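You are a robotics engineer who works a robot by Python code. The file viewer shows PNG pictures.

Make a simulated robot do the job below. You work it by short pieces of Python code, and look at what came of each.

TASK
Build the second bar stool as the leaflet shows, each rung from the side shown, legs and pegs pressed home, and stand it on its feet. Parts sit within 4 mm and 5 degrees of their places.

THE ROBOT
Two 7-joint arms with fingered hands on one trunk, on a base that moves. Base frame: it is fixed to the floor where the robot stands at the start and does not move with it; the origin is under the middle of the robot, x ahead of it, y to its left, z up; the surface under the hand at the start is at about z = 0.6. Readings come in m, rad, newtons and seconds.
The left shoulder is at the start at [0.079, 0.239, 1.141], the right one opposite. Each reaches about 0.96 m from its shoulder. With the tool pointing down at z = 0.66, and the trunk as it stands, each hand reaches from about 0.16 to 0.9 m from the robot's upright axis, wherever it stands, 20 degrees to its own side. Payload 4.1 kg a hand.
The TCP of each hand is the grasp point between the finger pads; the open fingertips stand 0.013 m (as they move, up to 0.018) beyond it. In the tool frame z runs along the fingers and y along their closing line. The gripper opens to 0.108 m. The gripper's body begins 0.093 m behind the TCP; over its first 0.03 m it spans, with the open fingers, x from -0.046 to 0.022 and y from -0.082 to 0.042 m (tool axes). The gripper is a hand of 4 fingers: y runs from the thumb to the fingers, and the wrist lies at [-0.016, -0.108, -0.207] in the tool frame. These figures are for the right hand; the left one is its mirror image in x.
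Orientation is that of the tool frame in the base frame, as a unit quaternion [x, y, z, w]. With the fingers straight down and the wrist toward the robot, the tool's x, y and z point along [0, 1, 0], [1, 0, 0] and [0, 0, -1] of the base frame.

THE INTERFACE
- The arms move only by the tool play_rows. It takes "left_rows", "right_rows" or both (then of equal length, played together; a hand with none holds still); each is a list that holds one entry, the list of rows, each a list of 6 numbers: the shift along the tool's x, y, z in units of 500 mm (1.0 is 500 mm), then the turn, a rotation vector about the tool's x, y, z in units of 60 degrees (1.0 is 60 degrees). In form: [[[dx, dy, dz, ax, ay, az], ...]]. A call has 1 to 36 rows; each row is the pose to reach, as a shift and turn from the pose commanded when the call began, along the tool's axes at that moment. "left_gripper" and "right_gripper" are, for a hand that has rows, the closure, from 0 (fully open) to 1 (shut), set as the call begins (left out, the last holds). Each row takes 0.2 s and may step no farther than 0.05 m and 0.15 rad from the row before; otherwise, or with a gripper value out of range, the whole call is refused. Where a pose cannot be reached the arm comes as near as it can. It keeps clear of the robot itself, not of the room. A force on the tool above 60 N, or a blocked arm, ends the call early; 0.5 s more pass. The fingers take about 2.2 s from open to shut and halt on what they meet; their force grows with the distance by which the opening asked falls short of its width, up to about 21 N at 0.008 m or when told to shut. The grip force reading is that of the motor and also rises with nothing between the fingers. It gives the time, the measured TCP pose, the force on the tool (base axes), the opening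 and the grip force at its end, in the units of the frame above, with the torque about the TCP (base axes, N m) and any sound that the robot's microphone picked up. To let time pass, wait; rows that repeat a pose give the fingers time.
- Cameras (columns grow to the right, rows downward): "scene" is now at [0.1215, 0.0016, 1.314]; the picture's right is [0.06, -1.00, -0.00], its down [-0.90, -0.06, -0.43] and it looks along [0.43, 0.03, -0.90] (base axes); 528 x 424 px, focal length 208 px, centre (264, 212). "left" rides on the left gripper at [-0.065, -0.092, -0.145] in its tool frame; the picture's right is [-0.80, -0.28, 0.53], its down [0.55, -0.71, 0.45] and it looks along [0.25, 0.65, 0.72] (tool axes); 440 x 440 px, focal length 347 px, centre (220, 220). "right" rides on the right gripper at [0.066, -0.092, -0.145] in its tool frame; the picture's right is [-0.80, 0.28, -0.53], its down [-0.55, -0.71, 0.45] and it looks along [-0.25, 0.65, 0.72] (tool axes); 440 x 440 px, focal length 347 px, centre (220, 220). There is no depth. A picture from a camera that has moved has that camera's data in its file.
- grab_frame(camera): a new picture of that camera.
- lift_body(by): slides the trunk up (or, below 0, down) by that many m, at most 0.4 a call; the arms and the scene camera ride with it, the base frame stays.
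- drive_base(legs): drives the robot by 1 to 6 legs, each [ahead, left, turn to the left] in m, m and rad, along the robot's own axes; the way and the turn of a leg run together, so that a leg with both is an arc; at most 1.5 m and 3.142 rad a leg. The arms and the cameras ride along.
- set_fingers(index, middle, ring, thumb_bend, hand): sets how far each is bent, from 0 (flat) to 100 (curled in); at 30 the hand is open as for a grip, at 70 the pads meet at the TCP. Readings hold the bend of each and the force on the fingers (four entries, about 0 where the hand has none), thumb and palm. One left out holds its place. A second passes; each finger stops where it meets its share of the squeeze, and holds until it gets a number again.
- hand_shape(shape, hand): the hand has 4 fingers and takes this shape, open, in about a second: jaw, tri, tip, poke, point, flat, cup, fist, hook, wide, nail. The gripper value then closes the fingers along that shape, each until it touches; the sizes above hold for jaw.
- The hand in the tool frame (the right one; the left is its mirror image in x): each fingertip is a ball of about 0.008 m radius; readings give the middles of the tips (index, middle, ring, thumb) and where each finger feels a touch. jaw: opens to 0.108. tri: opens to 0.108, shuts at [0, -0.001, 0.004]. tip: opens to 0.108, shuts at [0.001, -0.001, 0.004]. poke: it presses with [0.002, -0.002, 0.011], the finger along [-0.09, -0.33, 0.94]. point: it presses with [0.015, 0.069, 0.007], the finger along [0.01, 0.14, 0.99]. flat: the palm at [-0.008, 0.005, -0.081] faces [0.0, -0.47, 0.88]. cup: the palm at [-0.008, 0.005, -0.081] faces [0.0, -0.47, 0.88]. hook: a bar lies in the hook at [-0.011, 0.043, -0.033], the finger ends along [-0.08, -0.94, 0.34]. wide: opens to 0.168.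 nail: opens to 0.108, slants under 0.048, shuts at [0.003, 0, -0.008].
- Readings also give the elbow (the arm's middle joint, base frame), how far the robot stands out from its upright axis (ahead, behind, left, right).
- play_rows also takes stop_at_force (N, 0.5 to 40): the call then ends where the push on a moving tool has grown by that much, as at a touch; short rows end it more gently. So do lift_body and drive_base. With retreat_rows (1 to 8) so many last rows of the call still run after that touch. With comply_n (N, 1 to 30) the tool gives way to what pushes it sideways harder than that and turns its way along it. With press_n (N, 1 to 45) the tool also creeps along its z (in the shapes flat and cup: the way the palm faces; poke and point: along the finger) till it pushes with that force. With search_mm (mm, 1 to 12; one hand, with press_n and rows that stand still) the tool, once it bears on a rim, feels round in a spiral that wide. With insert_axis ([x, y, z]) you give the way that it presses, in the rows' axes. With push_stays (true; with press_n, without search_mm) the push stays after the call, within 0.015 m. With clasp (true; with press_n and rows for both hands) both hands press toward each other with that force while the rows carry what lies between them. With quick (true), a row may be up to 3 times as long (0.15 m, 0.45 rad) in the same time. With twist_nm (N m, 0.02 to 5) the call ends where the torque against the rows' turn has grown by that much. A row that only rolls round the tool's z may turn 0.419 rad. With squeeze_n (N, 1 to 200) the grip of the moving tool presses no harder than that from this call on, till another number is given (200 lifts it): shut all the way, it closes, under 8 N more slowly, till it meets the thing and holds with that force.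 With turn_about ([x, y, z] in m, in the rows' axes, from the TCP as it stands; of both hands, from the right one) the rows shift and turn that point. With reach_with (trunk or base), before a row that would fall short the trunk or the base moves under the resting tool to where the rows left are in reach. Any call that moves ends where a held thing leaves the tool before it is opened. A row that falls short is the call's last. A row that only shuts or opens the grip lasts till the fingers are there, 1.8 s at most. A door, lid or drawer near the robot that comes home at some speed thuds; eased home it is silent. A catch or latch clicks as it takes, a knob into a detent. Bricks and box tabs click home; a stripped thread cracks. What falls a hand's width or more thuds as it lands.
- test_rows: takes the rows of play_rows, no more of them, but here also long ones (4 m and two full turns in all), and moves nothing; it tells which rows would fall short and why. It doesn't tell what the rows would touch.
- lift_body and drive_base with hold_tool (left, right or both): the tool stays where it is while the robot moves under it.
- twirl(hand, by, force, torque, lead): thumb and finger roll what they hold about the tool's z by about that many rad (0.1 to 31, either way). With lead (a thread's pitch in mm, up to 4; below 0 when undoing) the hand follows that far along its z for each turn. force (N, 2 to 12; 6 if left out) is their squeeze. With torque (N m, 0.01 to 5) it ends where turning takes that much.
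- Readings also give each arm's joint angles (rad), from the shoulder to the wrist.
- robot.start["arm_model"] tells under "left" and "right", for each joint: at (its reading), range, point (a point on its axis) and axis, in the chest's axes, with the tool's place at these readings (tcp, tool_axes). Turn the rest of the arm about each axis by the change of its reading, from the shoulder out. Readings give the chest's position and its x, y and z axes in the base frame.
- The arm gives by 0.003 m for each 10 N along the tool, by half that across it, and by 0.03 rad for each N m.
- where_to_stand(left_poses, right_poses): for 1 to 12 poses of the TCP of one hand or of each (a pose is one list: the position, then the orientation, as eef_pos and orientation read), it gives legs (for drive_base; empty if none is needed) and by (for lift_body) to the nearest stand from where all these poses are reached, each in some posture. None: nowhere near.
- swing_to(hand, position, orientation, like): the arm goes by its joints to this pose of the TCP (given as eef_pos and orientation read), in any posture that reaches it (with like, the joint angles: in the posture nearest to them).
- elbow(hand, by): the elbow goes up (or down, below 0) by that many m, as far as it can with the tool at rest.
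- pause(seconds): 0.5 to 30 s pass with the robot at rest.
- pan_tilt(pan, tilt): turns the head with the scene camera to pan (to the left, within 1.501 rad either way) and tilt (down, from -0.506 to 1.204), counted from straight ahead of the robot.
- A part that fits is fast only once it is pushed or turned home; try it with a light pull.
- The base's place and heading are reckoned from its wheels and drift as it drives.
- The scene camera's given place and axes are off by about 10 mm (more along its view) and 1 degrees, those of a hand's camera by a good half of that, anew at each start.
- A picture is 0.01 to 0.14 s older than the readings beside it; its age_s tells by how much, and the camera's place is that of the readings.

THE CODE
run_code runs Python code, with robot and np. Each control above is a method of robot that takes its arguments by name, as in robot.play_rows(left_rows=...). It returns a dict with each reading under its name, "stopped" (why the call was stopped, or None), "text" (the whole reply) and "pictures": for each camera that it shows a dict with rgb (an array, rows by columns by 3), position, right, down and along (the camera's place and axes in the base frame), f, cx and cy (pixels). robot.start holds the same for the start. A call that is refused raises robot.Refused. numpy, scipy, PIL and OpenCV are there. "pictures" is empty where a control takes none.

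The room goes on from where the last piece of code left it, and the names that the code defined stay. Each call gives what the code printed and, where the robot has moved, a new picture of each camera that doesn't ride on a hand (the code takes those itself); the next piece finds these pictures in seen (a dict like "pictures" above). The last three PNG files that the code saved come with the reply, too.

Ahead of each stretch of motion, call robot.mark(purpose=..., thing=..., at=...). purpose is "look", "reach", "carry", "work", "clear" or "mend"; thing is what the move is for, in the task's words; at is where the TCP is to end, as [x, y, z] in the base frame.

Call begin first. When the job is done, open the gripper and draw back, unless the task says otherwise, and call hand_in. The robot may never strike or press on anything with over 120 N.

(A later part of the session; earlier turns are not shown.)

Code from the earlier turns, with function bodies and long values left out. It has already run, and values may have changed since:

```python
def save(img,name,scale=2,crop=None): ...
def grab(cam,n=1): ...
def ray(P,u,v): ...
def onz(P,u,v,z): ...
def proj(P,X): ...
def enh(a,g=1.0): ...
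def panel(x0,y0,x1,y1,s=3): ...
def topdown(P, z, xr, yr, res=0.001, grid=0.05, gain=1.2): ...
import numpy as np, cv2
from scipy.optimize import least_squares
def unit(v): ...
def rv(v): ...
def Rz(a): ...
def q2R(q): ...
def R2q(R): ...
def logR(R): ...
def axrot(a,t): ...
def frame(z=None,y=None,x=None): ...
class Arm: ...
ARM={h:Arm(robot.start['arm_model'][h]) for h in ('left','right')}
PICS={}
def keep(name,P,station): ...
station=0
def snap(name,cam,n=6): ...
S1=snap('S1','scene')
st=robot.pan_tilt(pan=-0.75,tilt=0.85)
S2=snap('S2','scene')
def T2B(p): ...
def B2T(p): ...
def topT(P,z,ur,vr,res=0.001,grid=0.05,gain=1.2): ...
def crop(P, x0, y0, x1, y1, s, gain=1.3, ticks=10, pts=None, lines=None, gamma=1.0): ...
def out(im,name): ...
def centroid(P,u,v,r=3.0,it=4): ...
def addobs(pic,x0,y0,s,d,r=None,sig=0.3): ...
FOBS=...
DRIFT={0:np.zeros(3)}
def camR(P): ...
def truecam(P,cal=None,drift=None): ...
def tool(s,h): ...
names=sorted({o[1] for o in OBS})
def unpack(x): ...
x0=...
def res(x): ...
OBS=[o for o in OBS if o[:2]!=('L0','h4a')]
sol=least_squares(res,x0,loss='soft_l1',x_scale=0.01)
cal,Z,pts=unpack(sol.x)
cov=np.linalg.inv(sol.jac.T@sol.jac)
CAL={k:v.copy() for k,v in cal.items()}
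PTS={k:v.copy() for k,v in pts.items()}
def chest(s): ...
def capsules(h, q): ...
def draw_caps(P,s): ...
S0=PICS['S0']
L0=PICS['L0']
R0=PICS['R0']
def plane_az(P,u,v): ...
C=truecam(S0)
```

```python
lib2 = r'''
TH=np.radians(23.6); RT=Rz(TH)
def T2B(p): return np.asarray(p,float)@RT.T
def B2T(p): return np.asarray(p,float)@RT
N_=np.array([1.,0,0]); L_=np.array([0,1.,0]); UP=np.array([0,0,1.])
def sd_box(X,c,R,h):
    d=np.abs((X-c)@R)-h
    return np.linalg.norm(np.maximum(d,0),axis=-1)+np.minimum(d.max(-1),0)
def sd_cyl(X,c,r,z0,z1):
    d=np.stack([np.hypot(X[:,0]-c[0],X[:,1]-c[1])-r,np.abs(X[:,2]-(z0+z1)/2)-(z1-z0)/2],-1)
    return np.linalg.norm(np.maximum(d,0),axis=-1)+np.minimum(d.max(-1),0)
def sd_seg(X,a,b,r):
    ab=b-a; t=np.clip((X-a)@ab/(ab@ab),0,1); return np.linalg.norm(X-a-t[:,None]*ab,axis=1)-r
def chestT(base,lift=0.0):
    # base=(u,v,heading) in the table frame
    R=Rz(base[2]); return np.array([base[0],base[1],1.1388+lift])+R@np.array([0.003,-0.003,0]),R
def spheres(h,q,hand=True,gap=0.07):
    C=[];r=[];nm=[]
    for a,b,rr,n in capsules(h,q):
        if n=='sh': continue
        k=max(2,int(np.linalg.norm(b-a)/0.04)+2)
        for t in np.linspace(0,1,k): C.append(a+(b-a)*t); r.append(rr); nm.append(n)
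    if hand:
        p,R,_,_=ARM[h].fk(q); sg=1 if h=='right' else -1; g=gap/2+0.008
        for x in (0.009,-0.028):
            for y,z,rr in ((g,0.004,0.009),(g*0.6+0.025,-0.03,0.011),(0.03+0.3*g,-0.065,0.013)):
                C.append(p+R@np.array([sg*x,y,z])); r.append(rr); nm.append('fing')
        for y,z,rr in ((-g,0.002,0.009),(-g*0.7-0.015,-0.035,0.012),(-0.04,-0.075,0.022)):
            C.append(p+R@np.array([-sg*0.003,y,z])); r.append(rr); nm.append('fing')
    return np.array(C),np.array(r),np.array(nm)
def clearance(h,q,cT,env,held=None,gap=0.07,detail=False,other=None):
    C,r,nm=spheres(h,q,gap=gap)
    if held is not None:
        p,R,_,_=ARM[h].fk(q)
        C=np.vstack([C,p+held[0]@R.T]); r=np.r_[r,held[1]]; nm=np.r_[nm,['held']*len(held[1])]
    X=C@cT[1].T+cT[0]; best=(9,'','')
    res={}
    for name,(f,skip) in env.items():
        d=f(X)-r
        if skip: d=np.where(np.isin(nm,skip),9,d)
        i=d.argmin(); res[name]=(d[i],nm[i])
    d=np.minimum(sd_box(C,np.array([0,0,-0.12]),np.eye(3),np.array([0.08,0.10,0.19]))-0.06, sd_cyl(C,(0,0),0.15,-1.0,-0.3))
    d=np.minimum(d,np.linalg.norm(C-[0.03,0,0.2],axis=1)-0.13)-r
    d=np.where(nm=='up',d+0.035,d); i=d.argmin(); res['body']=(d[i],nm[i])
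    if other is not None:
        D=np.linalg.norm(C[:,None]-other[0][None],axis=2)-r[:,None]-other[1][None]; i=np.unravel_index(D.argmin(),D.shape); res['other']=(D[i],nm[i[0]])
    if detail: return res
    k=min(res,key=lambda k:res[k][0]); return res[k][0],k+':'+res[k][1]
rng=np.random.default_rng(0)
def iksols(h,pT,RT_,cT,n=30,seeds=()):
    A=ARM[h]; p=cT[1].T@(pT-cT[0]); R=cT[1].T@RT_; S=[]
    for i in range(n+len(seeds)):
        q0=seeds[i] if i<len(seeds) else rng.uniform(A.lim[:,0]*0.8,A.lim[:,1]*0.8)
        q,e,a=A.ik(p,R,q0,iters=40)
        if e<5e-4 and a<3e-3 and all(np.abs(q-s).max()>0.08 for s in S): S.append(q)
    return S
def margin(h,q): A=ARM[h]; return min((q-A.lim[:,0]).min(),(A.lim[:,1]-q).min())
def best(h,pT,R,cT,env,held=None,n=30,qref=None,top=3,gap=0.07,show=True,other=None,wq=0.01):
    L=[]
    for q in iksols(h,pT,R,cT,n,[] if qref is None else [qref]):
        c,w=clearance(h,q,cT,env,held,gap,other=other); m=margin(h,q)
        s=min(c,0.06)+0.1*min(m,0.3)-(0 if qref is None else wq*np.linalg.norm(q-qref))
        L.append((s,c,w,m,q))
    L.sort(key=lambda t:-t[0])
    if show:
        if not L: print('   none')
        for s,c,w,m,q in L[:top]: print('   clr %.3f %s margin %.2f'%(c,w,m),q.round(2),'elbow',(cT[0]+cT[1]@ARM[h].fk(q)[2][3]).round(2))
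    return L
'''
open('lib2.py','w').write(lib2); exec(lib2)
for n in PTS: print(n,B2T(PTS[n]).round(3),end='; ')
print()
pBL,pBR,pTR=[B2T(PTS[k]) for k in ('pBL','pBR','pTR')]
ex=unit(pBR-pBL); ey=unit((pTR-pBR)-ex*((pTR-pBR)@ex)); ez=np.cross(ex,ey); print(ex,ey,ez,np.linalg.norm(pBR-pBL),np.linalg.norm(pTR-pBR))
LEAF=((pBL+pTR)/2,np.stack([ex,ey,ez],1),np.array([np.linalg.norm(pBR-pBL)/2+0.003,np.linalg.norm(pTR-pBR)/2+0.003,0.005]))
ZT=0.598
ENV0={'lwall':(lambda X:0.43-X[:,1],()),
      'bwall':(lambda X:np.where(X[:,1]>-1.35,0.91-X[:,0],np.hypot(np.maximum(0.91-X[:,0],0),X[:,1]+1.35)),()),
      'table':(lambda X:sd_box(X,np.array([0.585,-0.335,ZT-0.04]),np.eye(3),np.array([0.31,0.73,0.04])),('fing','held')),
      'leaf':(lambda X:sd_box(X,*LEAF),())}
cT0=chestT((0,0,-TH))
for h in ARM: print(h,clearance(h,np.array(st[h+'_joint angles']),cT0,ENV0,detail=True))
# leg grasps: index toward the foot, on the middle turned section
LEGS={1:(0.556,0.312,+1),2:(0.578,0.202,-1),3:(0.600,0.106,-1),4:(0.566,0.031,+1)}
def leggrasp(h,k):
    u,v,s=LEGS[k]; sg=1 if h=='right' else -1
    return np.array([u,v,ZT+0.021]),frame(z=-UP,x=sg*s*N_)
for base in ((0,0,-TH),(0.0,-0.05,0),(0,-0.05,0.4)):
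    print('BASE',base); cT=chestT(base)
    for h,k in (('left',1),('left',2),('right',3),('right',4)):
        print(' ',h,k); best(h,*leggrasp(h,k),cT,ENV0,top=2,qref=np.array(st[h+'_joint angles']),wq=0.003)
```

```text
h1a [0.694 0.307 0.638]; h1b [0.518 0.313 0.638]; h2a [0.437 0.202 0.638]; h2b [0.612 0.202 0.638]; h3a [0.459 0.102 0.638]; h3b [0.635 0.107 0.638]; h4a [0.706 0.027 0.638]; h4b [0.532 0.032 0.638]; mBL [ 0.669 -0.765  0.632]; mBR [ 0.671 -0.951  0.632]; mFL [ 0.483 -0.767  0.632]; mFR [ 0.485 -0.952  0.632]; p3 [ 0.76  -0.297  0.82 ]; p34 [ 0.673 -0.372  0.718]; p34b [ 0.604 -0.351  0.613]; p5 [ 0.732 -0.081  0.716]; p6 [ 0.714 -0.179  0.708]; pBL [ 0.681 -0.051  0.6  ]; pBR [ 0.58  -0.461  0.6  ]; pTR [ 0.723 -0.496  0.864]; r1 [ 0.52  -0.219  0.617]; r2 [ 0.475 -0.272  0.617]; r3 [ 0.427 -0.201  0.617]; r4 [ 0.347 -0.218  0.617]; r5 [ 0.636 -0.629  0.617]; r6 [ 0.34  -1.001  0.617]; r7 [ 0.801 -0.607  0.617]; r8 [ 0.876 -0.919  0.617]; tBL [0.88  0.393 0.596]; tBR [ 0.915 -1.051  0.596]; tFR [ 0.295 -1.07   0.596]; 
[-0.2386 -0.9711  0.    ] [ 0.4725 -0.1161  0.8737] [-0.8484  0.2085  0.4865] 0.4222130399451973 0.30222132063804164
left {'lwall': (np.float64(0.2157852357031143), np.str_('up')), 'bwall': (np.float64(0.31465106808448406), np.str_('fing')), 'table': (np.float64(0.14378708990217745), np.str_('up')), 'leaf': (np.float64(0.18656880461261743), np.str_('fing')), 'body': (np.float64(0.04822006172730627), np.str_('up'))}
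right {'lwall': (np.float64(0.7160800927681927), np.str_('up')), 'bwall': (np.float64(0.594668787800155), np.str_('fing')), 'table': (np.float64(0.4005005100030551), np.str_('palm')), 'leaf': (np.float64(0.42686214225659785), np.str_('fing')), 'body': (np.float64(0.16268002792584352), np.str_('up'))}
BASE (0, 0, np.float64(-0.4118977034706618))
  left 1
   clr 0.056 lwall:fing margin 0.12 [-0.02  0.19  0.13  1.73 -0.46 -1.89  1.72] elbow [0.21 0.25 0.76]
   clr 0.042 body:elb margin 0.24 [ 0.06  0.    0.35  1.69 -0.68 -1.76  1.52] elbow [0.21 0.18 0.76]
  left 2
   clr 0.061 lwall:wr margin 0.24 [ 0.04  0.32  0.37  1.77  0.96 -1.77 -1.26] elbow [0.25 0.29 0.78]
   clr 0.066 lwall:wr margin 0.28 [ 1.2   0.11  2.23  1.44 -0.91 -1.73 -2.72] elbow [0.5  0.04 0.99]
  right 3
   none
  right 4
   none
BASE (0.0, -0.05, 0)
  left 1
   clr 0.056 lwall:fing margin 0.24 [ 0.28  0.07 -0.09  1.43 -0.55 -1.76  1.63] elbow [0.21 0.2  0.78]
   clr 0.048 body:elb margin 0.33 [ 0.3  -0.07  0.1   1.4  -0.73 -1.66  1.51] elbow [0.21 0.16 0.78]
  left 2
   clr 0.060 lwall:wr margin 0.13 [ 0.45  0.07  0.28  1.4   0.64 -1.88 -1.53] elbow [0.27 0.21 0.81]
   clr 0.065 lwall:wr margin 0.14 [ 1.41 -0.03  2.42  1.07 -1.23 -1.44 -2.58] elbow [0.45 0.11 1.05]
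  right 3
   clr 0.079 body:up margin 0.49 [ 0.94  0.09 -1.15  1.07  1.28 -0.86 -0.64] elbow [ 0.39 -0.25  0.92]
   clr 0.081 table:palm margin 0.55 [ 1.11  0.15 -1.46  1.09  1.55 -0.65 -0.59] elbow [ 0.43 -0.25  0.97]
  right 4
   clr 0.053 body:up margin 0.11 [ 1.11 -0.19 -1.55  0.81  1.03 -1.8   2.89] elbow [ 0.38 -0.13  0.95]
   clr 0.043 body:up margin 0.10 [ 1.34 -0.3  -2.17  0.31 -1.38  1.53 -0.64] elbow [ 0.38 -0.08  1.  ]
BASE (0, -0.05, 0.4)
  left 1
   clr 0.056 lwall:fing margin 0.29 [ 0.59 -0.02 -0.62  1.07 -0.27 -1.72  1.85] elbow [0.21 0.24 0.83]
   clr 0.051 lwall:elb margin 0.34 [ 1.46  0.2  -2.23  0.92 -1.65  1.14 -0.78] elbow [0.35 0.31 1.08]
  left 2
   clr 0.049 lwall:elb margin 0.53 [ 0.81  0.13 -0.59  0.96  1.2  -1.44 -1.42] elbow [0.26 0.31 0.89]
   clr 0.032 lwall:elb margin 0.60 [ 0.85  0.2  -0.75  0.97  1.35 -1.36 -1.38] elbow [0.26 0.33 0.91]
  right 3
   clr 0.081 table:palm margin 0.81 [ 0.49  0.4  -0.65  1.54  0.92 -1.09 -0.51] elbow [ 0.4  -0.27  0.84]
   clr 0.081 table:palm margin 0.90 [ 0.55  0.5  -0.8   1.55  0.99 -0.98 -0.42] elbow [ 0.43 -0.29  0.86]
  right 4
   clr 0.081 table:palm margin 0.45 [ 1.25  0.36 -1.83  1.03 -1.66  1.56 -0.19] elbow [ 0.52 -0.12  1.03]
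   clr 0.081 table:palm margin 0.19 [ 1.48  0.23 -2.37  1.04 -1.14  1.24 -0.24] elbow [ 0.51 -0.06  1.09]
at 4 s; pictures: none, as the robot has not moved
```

```python
lib3 = r'''
TH=np.radians(25.0); RT=Rz(TH)
from scipy.ndimage import map_coordinates
class Geo:
    def __init__(s): s.A=[];s.B=[];s.n1=[];s.n2=[];s.t=[];s.sol=[]
    def edge(s,a,b,n1,n2,t): s.A.append(a);s.B.append(b);s.n1.append(n1);s.n2.append(n2);s.t.append(t)
    def loft(s,rings,smooth=False,caps=(True,True),t=0):
        # rings: list of (k,3) arrays, convex solid per segment; t=0 sharp, 2 silhouette only
        k=len(rings[0]); prev=None; cen=np.mean([r.mean(0) for r in rings],0)
        ax=unit(rings[-1].mean(0)-rings[0].mean(0)); Ns=[]
        for r0,r1 in zip(rings[:-1],rings[1:]):
            n=np.cross(np.roll(r0,-1,0)-r0+np.roll(r1,-1,0)-r1,r1-r0); n/=np.linalg.norm(n,axis=1)[:,None]
            c=(r0.mean(0)+r1.mean(0))/2; n*=np.sign((((r0+r1)/2-c)*n).sum(1))[:,None]; Ns.append(n)
            s.sol.append((np.vstack([n,-ax,ax]),np.r_[(n*r0).sum(1),-ax@r0[0],ax@r1[0]],c,np.linalg.norm(np.vstack([r0,r1])-c,axis=1).max()))
            for i in range(k): s.edge(r0[i],r1[i],n[i-1],n[i],2 if smooth else t)
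        for j,r in enumerate(rings):
            if j==0 and not caps[0] or j==len(rings)-1 and not caps[1]: continue
            na=Ns[j-1] if j>0 else np.tile(-ax,(k,1)); nb=Ns[j] if j<len(rings)-1 else np.tile(ax,(k,1))
            for i in range(k): s.edge(r[i],r[(i+1)%k],na[i],nb[i],2 if (smooth or 0<j<len(rings)-1) else t)
    def mark(s,ring,n):
        for i in range(len(ring)): s.edge(ring[i],ring[(i+1)%len(ring)],n,n,1)
    def done(s):
        for k in ('A','B','n1','n2','t'): setattr(s,k,np.array(getattr(s,k)))
        return s
E3=np.eye(3)
def rect(c,e1,e2,a,b): c=np.asarray(c,float); return np.array([c+e1*a*i/2+e2*b*j/2 for i,j in ((1,1),(-1,1),(-1,-1),(1,-1))])
def circ(c,e1,e2,r,k=16): th=np.arange(k)[:,None]*2*np.pi/k; return np.asarray(c,float)+r*(np.cos(th)*e1+np.sin(th)*e2)
def g_rung(S):
    g=Geo(); X,Y,Z=E3; w,h=S['w'],S['h']
    g.loft([rect([0,0,0],Y,Z,w,h),rect([S['L']-S['c'],0,0],Y,Z,w,h),rect([S['L'],0,0],Y,Z,w-2*S['k'],h-2*S['k'])],caps=(False,True))
    g.loft([rect([-S['th'],0,0],Y,Z,S['wh'],h),rect([0,0,0],Y,Z,S['wh'],h)])
    for sg in (1,-1): g.mark(circ([S['xh'],0,sg*h/2],X,Y,S['rh'],12),sg*Z)
    return g.done()
def g_seat(S):
    g=Geo(); X,Y,Z=E3; t=S['t']; R=S['R']; f=S['f']
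    prof=[(R-f,0),(R-0.3*f,-0.3*f),(R,-f),(R,-t+f),(R-0.3*f,-t+0.3*f),(R-f,-t)]
    g.loft([circ([0,0,z],X,Y,r,64) for r,z in prof],smooth=True)
    for i in (1,-1):
        for j in (1,-1): g.mark(rect([i*S['a']/2,j*S['a']/2,0],X,Y,S['m'],S['m']),Z)
    return g.done()
def g_leg(S):
    # z from the shoulder (0) toward the foot; x along the high holes
    g=Geo(); X,Y,Z=E3; b=S['b']
    def box(z0,z1,w,**k): g.loft([rect([0,0,z0],X,Y,w,w),rect([0,0,z1],X,Y,w,w)],**k)
    def rev(pr,**k): g.loft([circ([0,0,z],X,Y,r,16) for z,r in pr],smooth=True,**k)
    box(-S['tl'],0,S['tw'],caps=(True,False)); box(0,S['z1'],b)
    lo=S['lo']; hi=S['hi']; D=S['D']; e=S['e']
    for d in (0,D):
        box(lo-e+d,hi+e+d,b)
        for sg in (1,-1):
            g.mark(rect([sg*b/2,0,hi+d],Y,Z,S['m'],S['m']),sg*X); g.mark(rect([0,sg*b/2,lo+d],X,Z,S['m'],S['m']),sg*Y)
    for z0,z1 in ((S['z1'],lo-e),(hi+e,lo-e+D)):
        rev([(z0+(z1-z0)*t,S['r%d'%i]) for i,t in enumerate((0,0.12,0.25,0.45,0.7,0.88,1))],caps=(False,False))
    z0=hi+e+D
    rev([(z0,S['r6']),(z0+0.012,S['f0']),(S['H']-0.003,S['f1']),(S['H'],S['f1']-0.002)],caps=(False,True))
    return g.done()
def g_box(S):
    g=Geo(); X,Y,Z=E3
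    g.loft([rect([0,0,-S['h']],X,Y,S['a'],S['b']),rect([0,0,0],X,Y,S['a'],S['b'])],t=S.get('t',0)); return g.done()
def g_table(S):
    g=Geo(); X,Y,Z=E3; g.mark(rect([0,0,0],X,Y,S['a'],S['b']),Z); return g.done()
def g_peg(S):
    # z up, 0 at the shoulder under the head
    g=Geo(); X,Y,Z=E3
    g.loft([circ([0,0,z],X,Y,r,16) for z,r in ((0,S['r']),(S['h']-0.001,S['r']),(S['h'],S['r']-0.001))],smooth=True)
    g.loft([circ([0,0,z],X,Y,r,16) for z,r in ((-S['pl'],S['pr']-0.001),(-S['pl']+0.002,S['pr']),(0,S['pr']))],smooth=True,caps=(True,False))
    return g.done()
GEN=dict(rung=g_rung,seat=g_seat,leg=g_leg,strip=g_box,table=g_table,peg=g_peg,leaf=g_box)
_gc={}
def geo(kind):
    key=(kind,tuple(SH[kind].values()))
    if key not in _gc:
        if len(_gc)>400: _gc.clear()
        _gc[key]=GEN[kind](SH[kind])
    return _gc[key]
class Body:
    # pose in the table frame, or in its parent (a Body or a hand's tool)
    def __init__(s,kind,t,R=None,parent=None,name='',zrest=None):
        s.kind=kind; s.t=np.array(t,float); s.R=np.eye(3) if R is None else np.array(R); s.parent=parent; s.name=name; s.zrest=zrest
    def pose(s,P=None):
        t=s.t.copy()
        if s.zrest is not None: t[2]=G['zt']+s.zrest()
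        if s.parent is None: return t,s.R
        p,R=toolT(P['state'],s.parent,P['station']) if isinstance(s.parent,str) else s.parent.pose(P)
        return p+R@t,R@s.R
    def copy(s): return Body(s.kind,s.t,s.R,s.parent,s.name,s.zrest)
def stationT(k):
    d=DRIFT[k]; return RT.T@np.array([d[0],d[1],0]),RT.T@Rz(d[2])
def toolT(s,h,k=None):
    t,R=stationT(station if k is None else k); p,Q=tool(s,h); return t+R@p,R@Q
def chestW(s,k=None):
    t,R=stationT(station if k is None else k); p,Q=chest(s); return t+R@p,R@Q
def camT(P):
    if '_R' not in P: P['_R']=camR(P)
    c=CAL[P['cam']]; R=P['_R']; p=P['position']+R@c[:3]; R=R@rv(c[3:6])
    if 'jit' in P: p=p+R@P['jit'][:3]; R=R@rv(P['jit'][3:])
    t,Q=stationT(P['station']); R=Q@R
    return dict(position=t+Q@p,right=R[:,0],down=R[:,1],along=R[:,2],f=P['f'],cx=P['cx'],cy=P['cy'],rgbf=P['rgbf'],rgb=P['rgb'])
def handspheres(s,h):
    # in tool axes
    sg=1 if h=='right' else -1; T=np.array(s[h+'_fingertips']); C=[];r=[]
    for i in range(3):
        k=np.array([sg*(0.012-0.022*i),0.032,-0.078]); tip=T[i]; d=np.linalg.norm(tip-k)
        n=unit(np.cross([1,0,0],tip-k)); n=n if n[1]>0 else -n
        m=(k+tip)/2+n*np.sqrt(max(0.049**2-(d/2)**2,0))
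        for a,b,r0,r1 in ((k,m,0.014,0.012),(m,tip,0.012,0.0095)):
            for t in np.linspace(0,1,7): C.append(a+(b-a)*t); r.append(r0+(r1-r0)*t)
    k=np.array([sg*0.0,-0.034,-0.078]); tip=T[3]; d=np.linalg.norm(tip-k)
    n=unit(np.cross([1,0,0],tip-k)); n=n if n[1]<0 else -n
    m=(k+tip)/2+n*np.sqrt(max(0.046**2-(d/2)**2,0))
    for a,b,r0,r1 in ((k,m,0.022,0.014),(m,tip,0.013,0.010)):
        for t in np.linspace(0,1,7): C.append(a+(b-a)*t); r.append(r0+(r1-r0)*t)
    for x in (0.003,-0.03):
        for y,z in ((0.02,-0.09),(-0.005,-0.10),(-0.03,-0.11),(-0.05,-0.135)): C.append([sg*x,y,z]); r.append(0.024)
    return np.array(C),np.array(r)
def robot_spheres(P):
    s=P['state']; cp,cR=chestW(s,P['station']); C=[];r=[]
    for h in ARM:
        p,R=toolT(s,h,P['station']); c,rr=handspheres(s,h); C.append(p+c@R.T); r.append(rr)
        for a,b,rad,n in capsules(h,np.array(s[h+'_joint angles'])):
            if n=='palm' or (P['cam']==h and n in('cam','l7','wr')): continue
            k=int(np.linalg.norm(b-a)/0.015)+2; C.append(cp+(a+(b-a)*np.linspace(0,1,k)[:,None])@cR.T); r.append(np.full(k,rad-0.002))
    return np.vstack(C),np.concatenate(r)
def occluded(P,C,X,bodies,eps=0.0015):
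    o=C['position']; D=X-o; Ld=np.linalg.norm(D,axis=1); Dn=D/Ld[:,None]; hid=np.zeros(len(X),bool)
    if '_sph' not in P or P['_sph'][2]!=tuple(DRIFT[P['station']].round(3)): P['_sph']=robot_spheres(P)+(tuple(DRIFT[P['station']].round(3)),)
    c,r,_=P['_sph']; c=c-o; t=Dn@c.T; d2=(c*c).sum(1)[None]-t*t
    hid|=((d2<(r[None]+t*1.0/C['f'])**2)&(t>0)&(t<Ld[:,None]+0.004)).any(1)
    if P['cam']=='scene':
        cp,cR=chestW(P['state'],P['station']); Dc=Dn@cR; oc=(o-cp)@cR
        for zz,xx,yy in ((0.085,0.132,0.19),(-0.05,0.14,0.19)):
            tt=(zz-oc[2])/np.minimum(Dc[:,2],-1e-6); H=oc+Dc*tt[:,None]
            hid|=((np.abs(H[:,0])/xx)**4+(np.abs(H[:,1])/yy)**4<1)&(tt<Ld)
    for b in bodies:
        p,R=b.pose(P); ol=(o-p)@R; dl=Dn@R
        for n,d,cc,rad in geo(b.kind).sol:
            v=cc-ol; tt=dl@v; near=np.where((v@v-tt*tt<rad*rad)&~hid)[0]
            if not len(near): continue
            den=dl[near]@n.T; num=(d-0.0002-n@ol)[None]
            with np.errstate(all='ignore'): q=num/den
            t0=np.where(den<0,q,-9).max(1); t1=np.where(den>0,q,9).min(1)
            hid[near]|=(t0<t1)&(t0<Ld[near]-eps)&(t1>0)
    return hid
def samples(P,b,occl,step=2.0,crease=False):
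    C=camT(P); g=geo(b.kind); p,R=b.pose(P); ol=(C['position']-p)@R
    v=ol-(g.A+g.B)/2; v/=np.linalg.norm(v,axis=1)[:,None]; f1=(g.n1*v).sum(1); f2=(g.n2*v).sum(1)
    sel=np.where(g.t==1,f1>0.25,(f1*f2<0)|((g.t==0)&(f1>0.2)&(f2>0.2)&crease))
    idx=[];tt=[]
    Aw=p+g.A@R.T; Bw=p+g.B@R.T
    ok=((Aw-C['position'])@C['along']>0.03)|((Bw-C['position'])@C['along']>0.03)
    for i in np.where(sel&ok)[0]:
        m=(Aw[i]+Bw[i])/2-C['position']; dist=np.linalg.norm(m); e=Bw[i]-Aw[i]
        Lp=np.linalg.norm(np.cross(e,m/dist))*C['f']/dist; k=min(int(Lp/step+0.6),300)
        if k<1 and g.t[i]==0: continue
        k=max(k,1); idx+=[i]*k; tt+=list((np.arange(k)+0.5)/k)
    idx=np.array(idx,int); tt=np.array(tt)
    if not len(idx): return idx,tt
    X=Aw[idx]+(Bw[idx]-Aw[idx])*tt[:,None]; z=(X-C['position'])@C['along']; uv=proj(C,X); H,W=P['rgb'].shape[:2]
    keep=(z>0.03)&(uv[:,0]>4)&(uv[:,0]<W-4)&(uv[:,1]>4)&(uv[:,1]<H-4)
    if 'mask' in P:
        ui=np.clip(uv,0,[W-1,H-1]).astype(int); keep&=~P['mask'][ui[:,1],ui[:,0]]
    idx,tt,X=idx[keep],tt[keep],X[keep]
    if len(idx):
        keep=~occluded(P,C,X,occl); idx,tt=idx[keep],tt[keep]
    return idx,tt
def spts(P,b,idx,tt):
    g=geo(b.kind); p,R=b.pose(P); return p+(g.A[idx]+(g.B[idx]-g.A[idx])*tt[:,None])@R.T
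def findedges(P,b,idx,tt,rad,thr=5.0):
    C=camT(P); uv=proj(C,spts(P,b,idx,tt)); tg=proj(C,spts(P,b,idx,tt+0.02))-uv; tg/=np.linalg.norm(tg,axis=1)[:,None]+1e-12
    nr=np.stack([-tg[:,1],tg[:,0]],1); ss=np.arange(-rad-0.5,rad+0.51,0.25); prof=0
    if '_f' not in P: P['_f']=[cv2.GaussianBlur(P['rgbf'][...,c].astype(np.float32),(0,0),0.5) for c in range(3)]
    for o in (-0.8,0,0.8):
        Q=(uv[:,None]+nr[:,None]*ss[None,:,None]+tg[:,None]*o-0.5).astype(np.float32)
        prof=prof+np.stack([cv2.remap(f,Q[...,0],Q[...,1],cv2.INTER_CUBIC,borderMode=cv2.BORDER_REPLICATE) for f in P['_f']],-1)/3
    gr=np.linalg.norm(prof[:,4:]-prof[:,:-4],axis=2); sm=ss[2:-2]
    pk=np.zeros_like(gr,bool); pk[:,1:-1]=(gr[:,1:-1]>=gr[:,:-2])&(gr[:,1:-1]>gr[:,2:])
    sc=np.where(pk,gr*np.exp(-0.5*(sm/(0.8*rad))**2),0); j=np.clip(sc.argmax(1),1,len(sm)-2); ar=np.arange(len(j))
    a,m,c=gr[ar,j-1],gr[ar,j],gr[ar,j+1]; d=sm[j]+0.25*0.5*(a-c)/np.minimum(a-2*m+c,-1e-6)
    ok=(sc[ar,j]>0)&(m>thr); w=np.clip(m/22,0,1)
    return uv+nr*d[:,None],nr,w*ok
class Par:
    def __init__(s,n,get,put,sig,scale,name,mean=None): s.n=n;s.get=get;s.put=put;s.sig=np.broadcast_to(sig,(n,));s.scale=scale;s.name=name;s.mean=mean
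def p_pose(b,dof='xyc',sig=None,about=None):
    # shifts and turns in the parent's axes; turns about the local point 'about'
    t0=b.t.copy(); R0=b.R.copy(); ii=['xyzabc'.index(c) for c in dof]; cur=np.zeros(len(ii)); ab=np.zeros(3) if about is None else np.array(about,float)
    def put(x):
        cur[:]=x; v=np.zeros(6); v[ii]=x; b.R=rv(v[3:])@R0; b.t=t0+v[:3]+R0@ab-b.R@ab
    return Par(len(ii),lambda:cur.copy(),put,np.array([0.03]*3+[0.2]*3)[ii] if sig is None else sig,1,b.name+':'+dof,np.zeros(len(ii)))
def p_dict(D,keys,sig=0.004,name=''):
    def put(x):
        for k,v in zip(keys,x): D[k]=float(v)
    return Par(len(keys),lambda:np.array([D[k] for k in keys]),put,sig,1,name+str(keys),np.array([D[k] for k in keys]))
def p_cal(c,sig=None,mean=None):
    if sig is None: sig=np.r_[.007,.007,.012,.015,.015,.015] if c=='scene' else np.r_[.004,.004,.006,.008,.008,.008]
    return Par(6,lambda:CAL[c].copy(),lambda x:CAL.__setitem__(c,np.array(x)),sig,1,'cal '+c,np.zeros(6) if mean is None else mean)
def p_drift(k,sig=(0.05,0.05,0.05)): return Par(3,lambda:DRIFT[k].copy(),lambda x:DRIFT.__setitem__(k,np.array(x)),np.array(sig),1,'drift %d'%k,DRIFT[k].copy())
def p_jit(P,st_=0.0003,sr=0.001):
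    P.setdefault('jit',np.zeros(6))
    return Par(6,lambda:P['jit'].copy(),lambda x:P.__setitem__('jit',np.array(x)),np.r_[[st_]*3,[sr]*3],1,'jit',np.zeros(6))
def fit(views,pars,rads=(3,2,1.5,1.2),extra=None,sig=0.6,verbose=True,step=2.0,crease=False,thr=5.0):
    # views: list of (picture, bodies to fit, bodies that may hide them)
    def put(x):
        i=0
        for p in pars: p.put(x[i:i+p.n]); i+=p.n
    x=np.concatenate([p.get() for p in pars]); mean=np.concatenate([p.mean for p in pars]); sg=np.concatenate([p.sig for p in pars])
    for rad in rads:
        M=[]
        for P,bs,oc in views:
            it=[]
            for b in bs:
                idx,tt=samples(P,b,list(bs)+[o for o in oc if o not in bs],step,crease)
                if len(idx)<2: continue
                q,nr,w=findedges(P,b,idx,tt,rad*P.get('rs',1.0),thr); k=w>0
                if k.sum(): it.append((b,idx[k],tt[k],q[k],nr[k],w[k]))
            M.append((P,it))
        def ev(x):
            put(x); r=[]
            for P,it in M:
                C=camT(P)
                for b,idx,tt,q,nr,w in it: r.append(((proj(C,spts(P,b,idx,tt))-q)*nr).sum(1))
            e=np.array(extra()) if extra else np.zeros(0)
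            return (np.concatenate(r) if r else np.zeros(0)),e
        W=np.concatenate([np.zeros(0)]+[t[5] for P,it in M for t in it])
        r,e=ev(x); J=np.zeros((len(r),len(x))); Je=np.zeros((len(e),len(x)))
        for i in range(len(x)):
            y=x.copy(); y[i]+=1e-5; r2,e2=ev(y); J[:,i]=(r2-r)/1e-5; Je[:,i]=(e2-e)/1e-5
        dx=np.zeros(len(x))
        for k in range(8):
            rr=r+J@dx; w=W/(1+(rr/(0.33*rad))**2)/sig**2
            Hs=J.T@(J*w[:,None])+Je.T@Je+np.diag(1/sg**2)
            dx=-np.linalg.solve(Hs,J.T@(w*r)+Je.T@e+(x-mean)/sg**2)
        x=x+dx; put(x)
    r,e=ev(x); sd=np.sqrt(np.diag(np.linalg.inv(Hs)))
    if verbose:
        i=0; txt=[]
        for P,it in M:
            n=sum(len(t[1]) for t in it); txt.append('%s n=%d med=%.2f'%(P.get('name',P['cam']),n,np.median(np.abs(r[i:i+n])) if n else -1)); i+=n
        print(' | '.join(txt))
        i=0
        for p in pars:
            if p.name!='jit': print('  ',p.name,(x[i:i+p.n]*1000).round(1),'+-',(sd[i:i+p.n]*1000).round(1))
            i+=p.n
    return x,sd
def overlay(P,bs,oc=(),box=None,s=3,gain=1.4,gamma=0.85,step=2.0,pts=None,crease=False,ticks=20):
    C=camT(P); L=[]
    for b in bs:
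        idx,tt=samples(P,b,list(bs)+[o for o in oc if o not in bs],step,crease)
        if len(idx): L.append((proj(C,spts(P,b,idx,tt)),(0,255,255),0.9))
    if box is None: box=(0,0,P['rgb'].shape[1],P['rgb'].shape[0])
    elif box=='auto':
        a=np.vstack([l[0] for l in L]); lo=np.maximum(a.min(0)-10,0).astype(int); hi=np.minimum(a.max(0)+10,P['rgb'].shape[1::-1]).astype(int); box=(*lo,*hi)
    if s is None: s=min(8,1000/max(box[2]-box[0],box[3]-box[1]))
    return crop(P,*box,s,gain,ticks,pts=L+(pts or []),gamma=gamma)
def hcat(*ims):
    H=max(i.shape[0] for i in ims); return np.hstack([np.pad(i,((0,H-i.shape[0]),(0,4),(0,0))) for i in ims])
'''
open('lib3.py','w').write(lib3); exec(lib3)
for k,P in PICS.items(): P['name']=k
G=dict(zt=0.597)
SH=dict(rung=dict(w=0.02,h=0.02,L=0.254,c=0.005,k=0.003,th=0.012,wh=0.032,xh=0.24,rh=0.004),
        seat=dict(R=0.163,t=0.034,f=0.011,a=0.186,m=0.021),
        leg=dict(b=0.042,tl=0.018,tw=0.02,z1=0.05,lo=0.148,hi=0.19,D=0.175,e=0.023,m=0.021,r0=0.019,r1=0.016,r2=0.014,r3=0.016,r4=0.014,r5=0.015,r6=0.018,f0=0.016,f1=0.012,H=0.497),
        strip=dict(a=0.32,b=0.034,h=0.012),table=dict(a=0.62,b=1.447),peg=dict(r=0.0065,h=0.025,pr=0.004,pl=0.012),leaf=dict(a=0.425,b=0.305,h=0.004))
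Q={k:B2T(v) for k,v in PTS.items()}
zr=lambda:SH['rung']['h']/2
RG={}
for k,ang in dict(r1=96,r2=90,r3=90.5,r4=91,r5=2.5,r6=-90,r7=90,r8=-90).items():
    R=Rz(np.radians(ang-0.7)); RG[k]=Body('rung',Q[k]-R[:,0]*0.24,R,name=k,zrest=zr)
seat=Body('seat',np.mean([Q['m'+k] for k in('BL','BR','FL','FR')],0),Rz(-0.01),name='seat',zrest=lambda:SH['seat']['t'])
table=Body('table',[0.579,-0.351,0],name='table',zrest=lambda:0.0)
LG={}
for k in (1,2,3,4):
    d=Q['h%da'%k]-Q['h%db'%k]; d[2]=0; d=unit(d); LG[k]=Body('leg',Q['h%db'%k]-d*0.19,frame(z=d,x=UP),name='leg%d'%k,zrest=lambda:SH['leg']['b']/2)
pBL,pBR,pTR=Q['pBL'],Q['pBR'],Q['pTR']
ex=unit(pBR-pBL); ey=unit((pTR-pBR)-ex*((pTR-pBR)@ex)); ez=np.cross(ex,ey)
leaf=Body('leaf',(pBL+pTR)/2,np.stack([ex,ey,ez],1),name='leaf')
LEAF=(leaf.t,leaf.R,np.array([0.215,0.155,0.005]))
strip=Body('strip',[0.47,-0.566,0],name='strip',zrest=lambda:SH['strip']['h'])
ALL=list(RG.values())+list(LG.values())+[seat,table,strip]
out(overlay(R0,ALL,[leaf],(0,30,320,380),3.5),'a.png'); out(overlay(S0,ALL,[leaf],(95,70,490,300),4),'b.png')
```

```text
at 4 s; pictures: a.png, b.png
```

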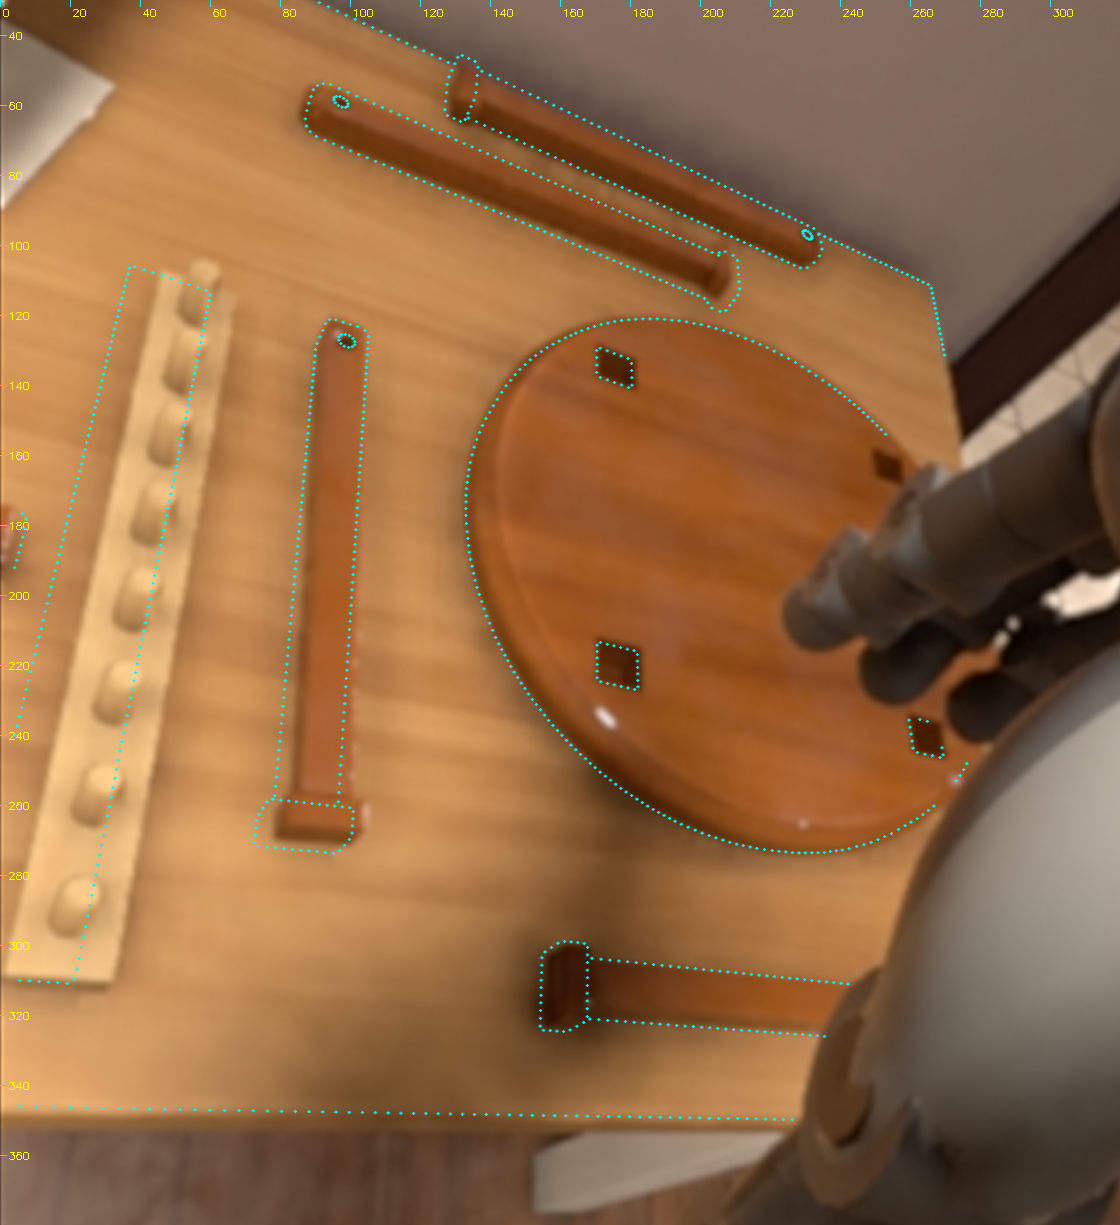

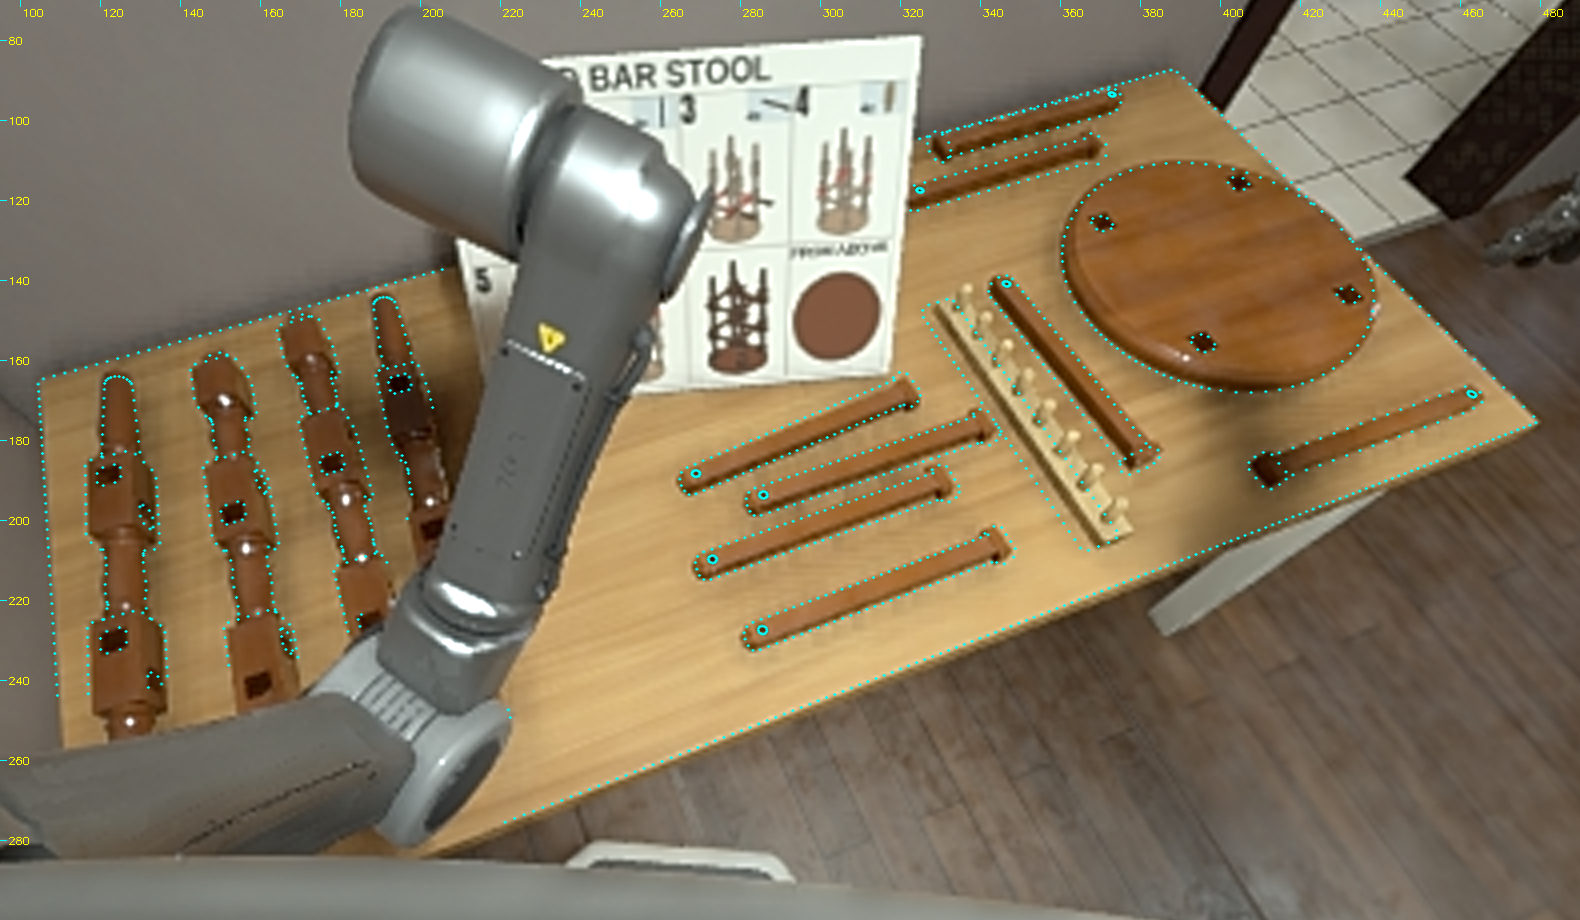

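```python
strip.t[1]=-0.577; RG['r5'].R=Rz(np.radians(3.2)); RG['r5'].t[:2]=(Q['r5']-RG['r5'].R[:,0]*0.24)[:2]
SH['rung'].update(w=0.018,h=0.018,wh=0.03,L=0.252,xh=0.238)
for k in RG: RG[k].t[:2]=(Q[k]-RG[k].R[:,0]*0.238)[:2]
S1=PICS['S1'];S2=PICS['S2']
parts=list(RG.values())+list(LG.values())+[seat,strip]
R0['rs']=1.5; L0['rs']=1.5
V0=[(P,parts,[leaf]) for P in (S0,S1,S2,R0,L0)]
def allpose(): return [p_pose(b,'xyc',about=[0.12,0,0] if b.kind=='rung' else None) for b in parts]
def allshape(): return [p_dict(SH['rung'],['w','h','L','th','wh','xh','rh'],0.002),p_dict(SH['seat'],['R','t','a','m'],0.003),p_dict(SH['leg'],['b','tl','tw','z1','lo','D','e','m','r0','r1','r2','r3','r4','r5','r6','f0','f1','H'],0.003),p_dict(SH['strip'],['a','b','h'],0.004)]
import time; t0=time.time()
fit(V0,allpose()+allshape(),rads=(2.5,2,1.5),verbose=False)
FP={k:B2T(v) for k,v in PTS.items() if k[0] in 'pt'}
def p_pt(k): return Par(3,lambda:FP[k].copy(),lambda x:FP.__setitem__(k,np.array(x)),0.05,1,'jit',FP[k].copy())
def ex0():
    C={k:camT(PICS[k]) for k in ('S0','S1','S2','L0','R0')}; r=[]
    for pic,n,u,v,s in OBS:
        if n in FP: r+=list((proj(C[pic],FP[n])[0]-[u,v])/0.4)
    for pic,i,u,v in FOBS:
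        h=PICS[pic]['cam']; s=PICS[pic]['state']; p,R=toolT(s,h,0)
        r+=list((proj(C[pic],p+R@np.array(s[h+'_fingertips'][i]))[0]-[u,v])/2.5)
    r+=[(FP[k][2]-G['zt'])/0.001 for k in ('tBL','tBR','tFR')]+[(SH['rung']['w']-SH['rung']['h'])/0.002]
    return r
fit(V0,allpose()+allshape()+[p_dict(G,['zt'],0.01)]+[p_cal(c) for c in CAL]+[p_pt(k) for k in FP]+[p_jit(P) for P in (S0,S1,S2)],rads=(1.5,1.3,1.2),extra=ex0)
print(time.time()-t0)
for b in parts: print(b.name,b.pose()[0],np.degrees(np.arctan2(*b.R[[1,0],2 if b.kind=='leg' else 0])).round(1))
out(overlay(R0,ALL,[leaf],(0,30,320,380),3.5),'a.png'); out(overlay(S0,ALL,[leaf],(95,70,490,300),4),'b.png')
out(hcat(crop(S0,380,0,470,110,6,2.0),crop(S2,170,0,230,160,4,2.0),crop(R0,250,0,440,180,3.5,2.0)),'c.png')
```

```text
S0 n=1150 med=0.09 | S1 n=678 med=0.09 | S2 n=836 med=0.09 | R0 n=936 med=0.12 | L0 n=97 med=0.16
   r1:xyc [ 0.9  0.5 -2.1] +- [1.5 1.2 2.4]
   r2:xyc [0.7 0.5 0.1] +- [1.4 1.3 2.8]
   r3:xyc [ 0.6  0.5 -0.2] +- [1.3 1.1 2.7]
   r4:xyc [ 0.6  0.6 -0.4] +- [1.1 1.2 2.7]
   r5:xyc [ 1.1 -0.4 -2.3] +- [1.6 1.5 2.4]
   r6:xyc [ 0.3  0.1 -0.5] +- [1.7 1.9 3.1]
   r7:xyc [ 2.  -1.1 -3.4] +- [2.5 2.1 3.4]
   r8:xyc [ 2.1 -1.4 -2.9] +- [2.8 1.9 3.8]
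   leg1:xyc [-0.   0.6  1.1] +- [1.5 1.5 2.5]
   leg2:xyc [1.1 1.1 1.2] +- [1.8 1.5 2.3]
   leg3:xyc [ 0.6  0.4 -0.3] +- [1.8 1.4 2.2]
   leg4:xyc [0.  0.3 1. ] +- [1.5 0.8 1.9]
   seat:xyc [ 1.  -1.1 -2.7] +- [2.1 2.  2.7]
   strip:xyc [ 1.5 -0.1 -2.4] +- [1.7 1.3 2.2]
   ['w', 'h', 'L', 'th', 'wh', 'xh', 'rh'] [ 19.5  19.2 252.6  12.5  29.8 235.7   4.4] +- [0.2 0.3 0.7 0.5 0.4 0.7 0.1]
   ['R', 't', 'a', 'm'] [167.8  30.7 187.7  23.5] +- [0.5 0.5 0.6 0.3]
   ['b', 'tl', 'tw', 'z1', 'lo', 'D', 'e', 'm', 'r0', 'r1', 'r2', 'r3', 'r4', 'r5', 'r6', 'f0', 'f1', 'H'] [ 39.5  19.6  23.5  50.  153.4 176.1  24.6  20.6  20.4  18.2  16.2  18.3  15.3  17.6  20.6  18.6  13.9 503.3] +- [0.2 1.  1.  0.9 0.9 0.7 0.7 0.4 1.1 0.6 0.5 0.4 0.4 0.6 1.3 0.6 0.5 1.3]
   ['a', 'b', 'h'] [318.   32.1  17.2] +- [1.2 0.2 0.8]
   ['zt'] [597.] +- [2.3]
   cal scene [ 3.8  3.6 12.4 11.5  0.3 -3.4] +- [0.6 1.  1.2 1.1 1.1 1.4]
   cal left [ 3.4 -3.7 -4.3  1.  -5.1 -3. ] +- [1.3 1.4 2.  4.2 3.4 1.9]
   cal right [ 1.9 -1.1 -1.3 -2.6  3.4 -0.3] +- [1.  0.9 1.9 1.7 1.9 1.6]
7.291568756103516
r1 [ 0.5309 -0.4665  0.6066] 93.7
r2 [ 0.4703 -0.5183  0.6066] 90.1
r3 [ 0.4263 -0.4462  0.6066] 90.8
r4 [ 0.3449 -0.4607  0.6066] 90.7
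r5 [ 0.3851 -0.6571  0.6066] 3.0
r6 [ 0.3193 -0.7715  0.6066] -90.7
r7 [ 0.7931 -0.8633  0.6066] 91.1
r8 [ 0.8542 -0.7045  0.6066] -89.9
leg1 [0.3377 0.3106 0.6168] -3.0
leg2 [0.8081 0.184  0.6168] 178.7
leg3 [0.829  0.0932 0.6168] -179.9
leg4 [0.3446 0.0292 0.6168] -2.8
seat [ 0.56   -0.8774  0.6277] -0.9
strip [ 0.4713 -0.5781  0.6143] -0.0
at 4 s; pictures: a.png, b.png, c.png
```

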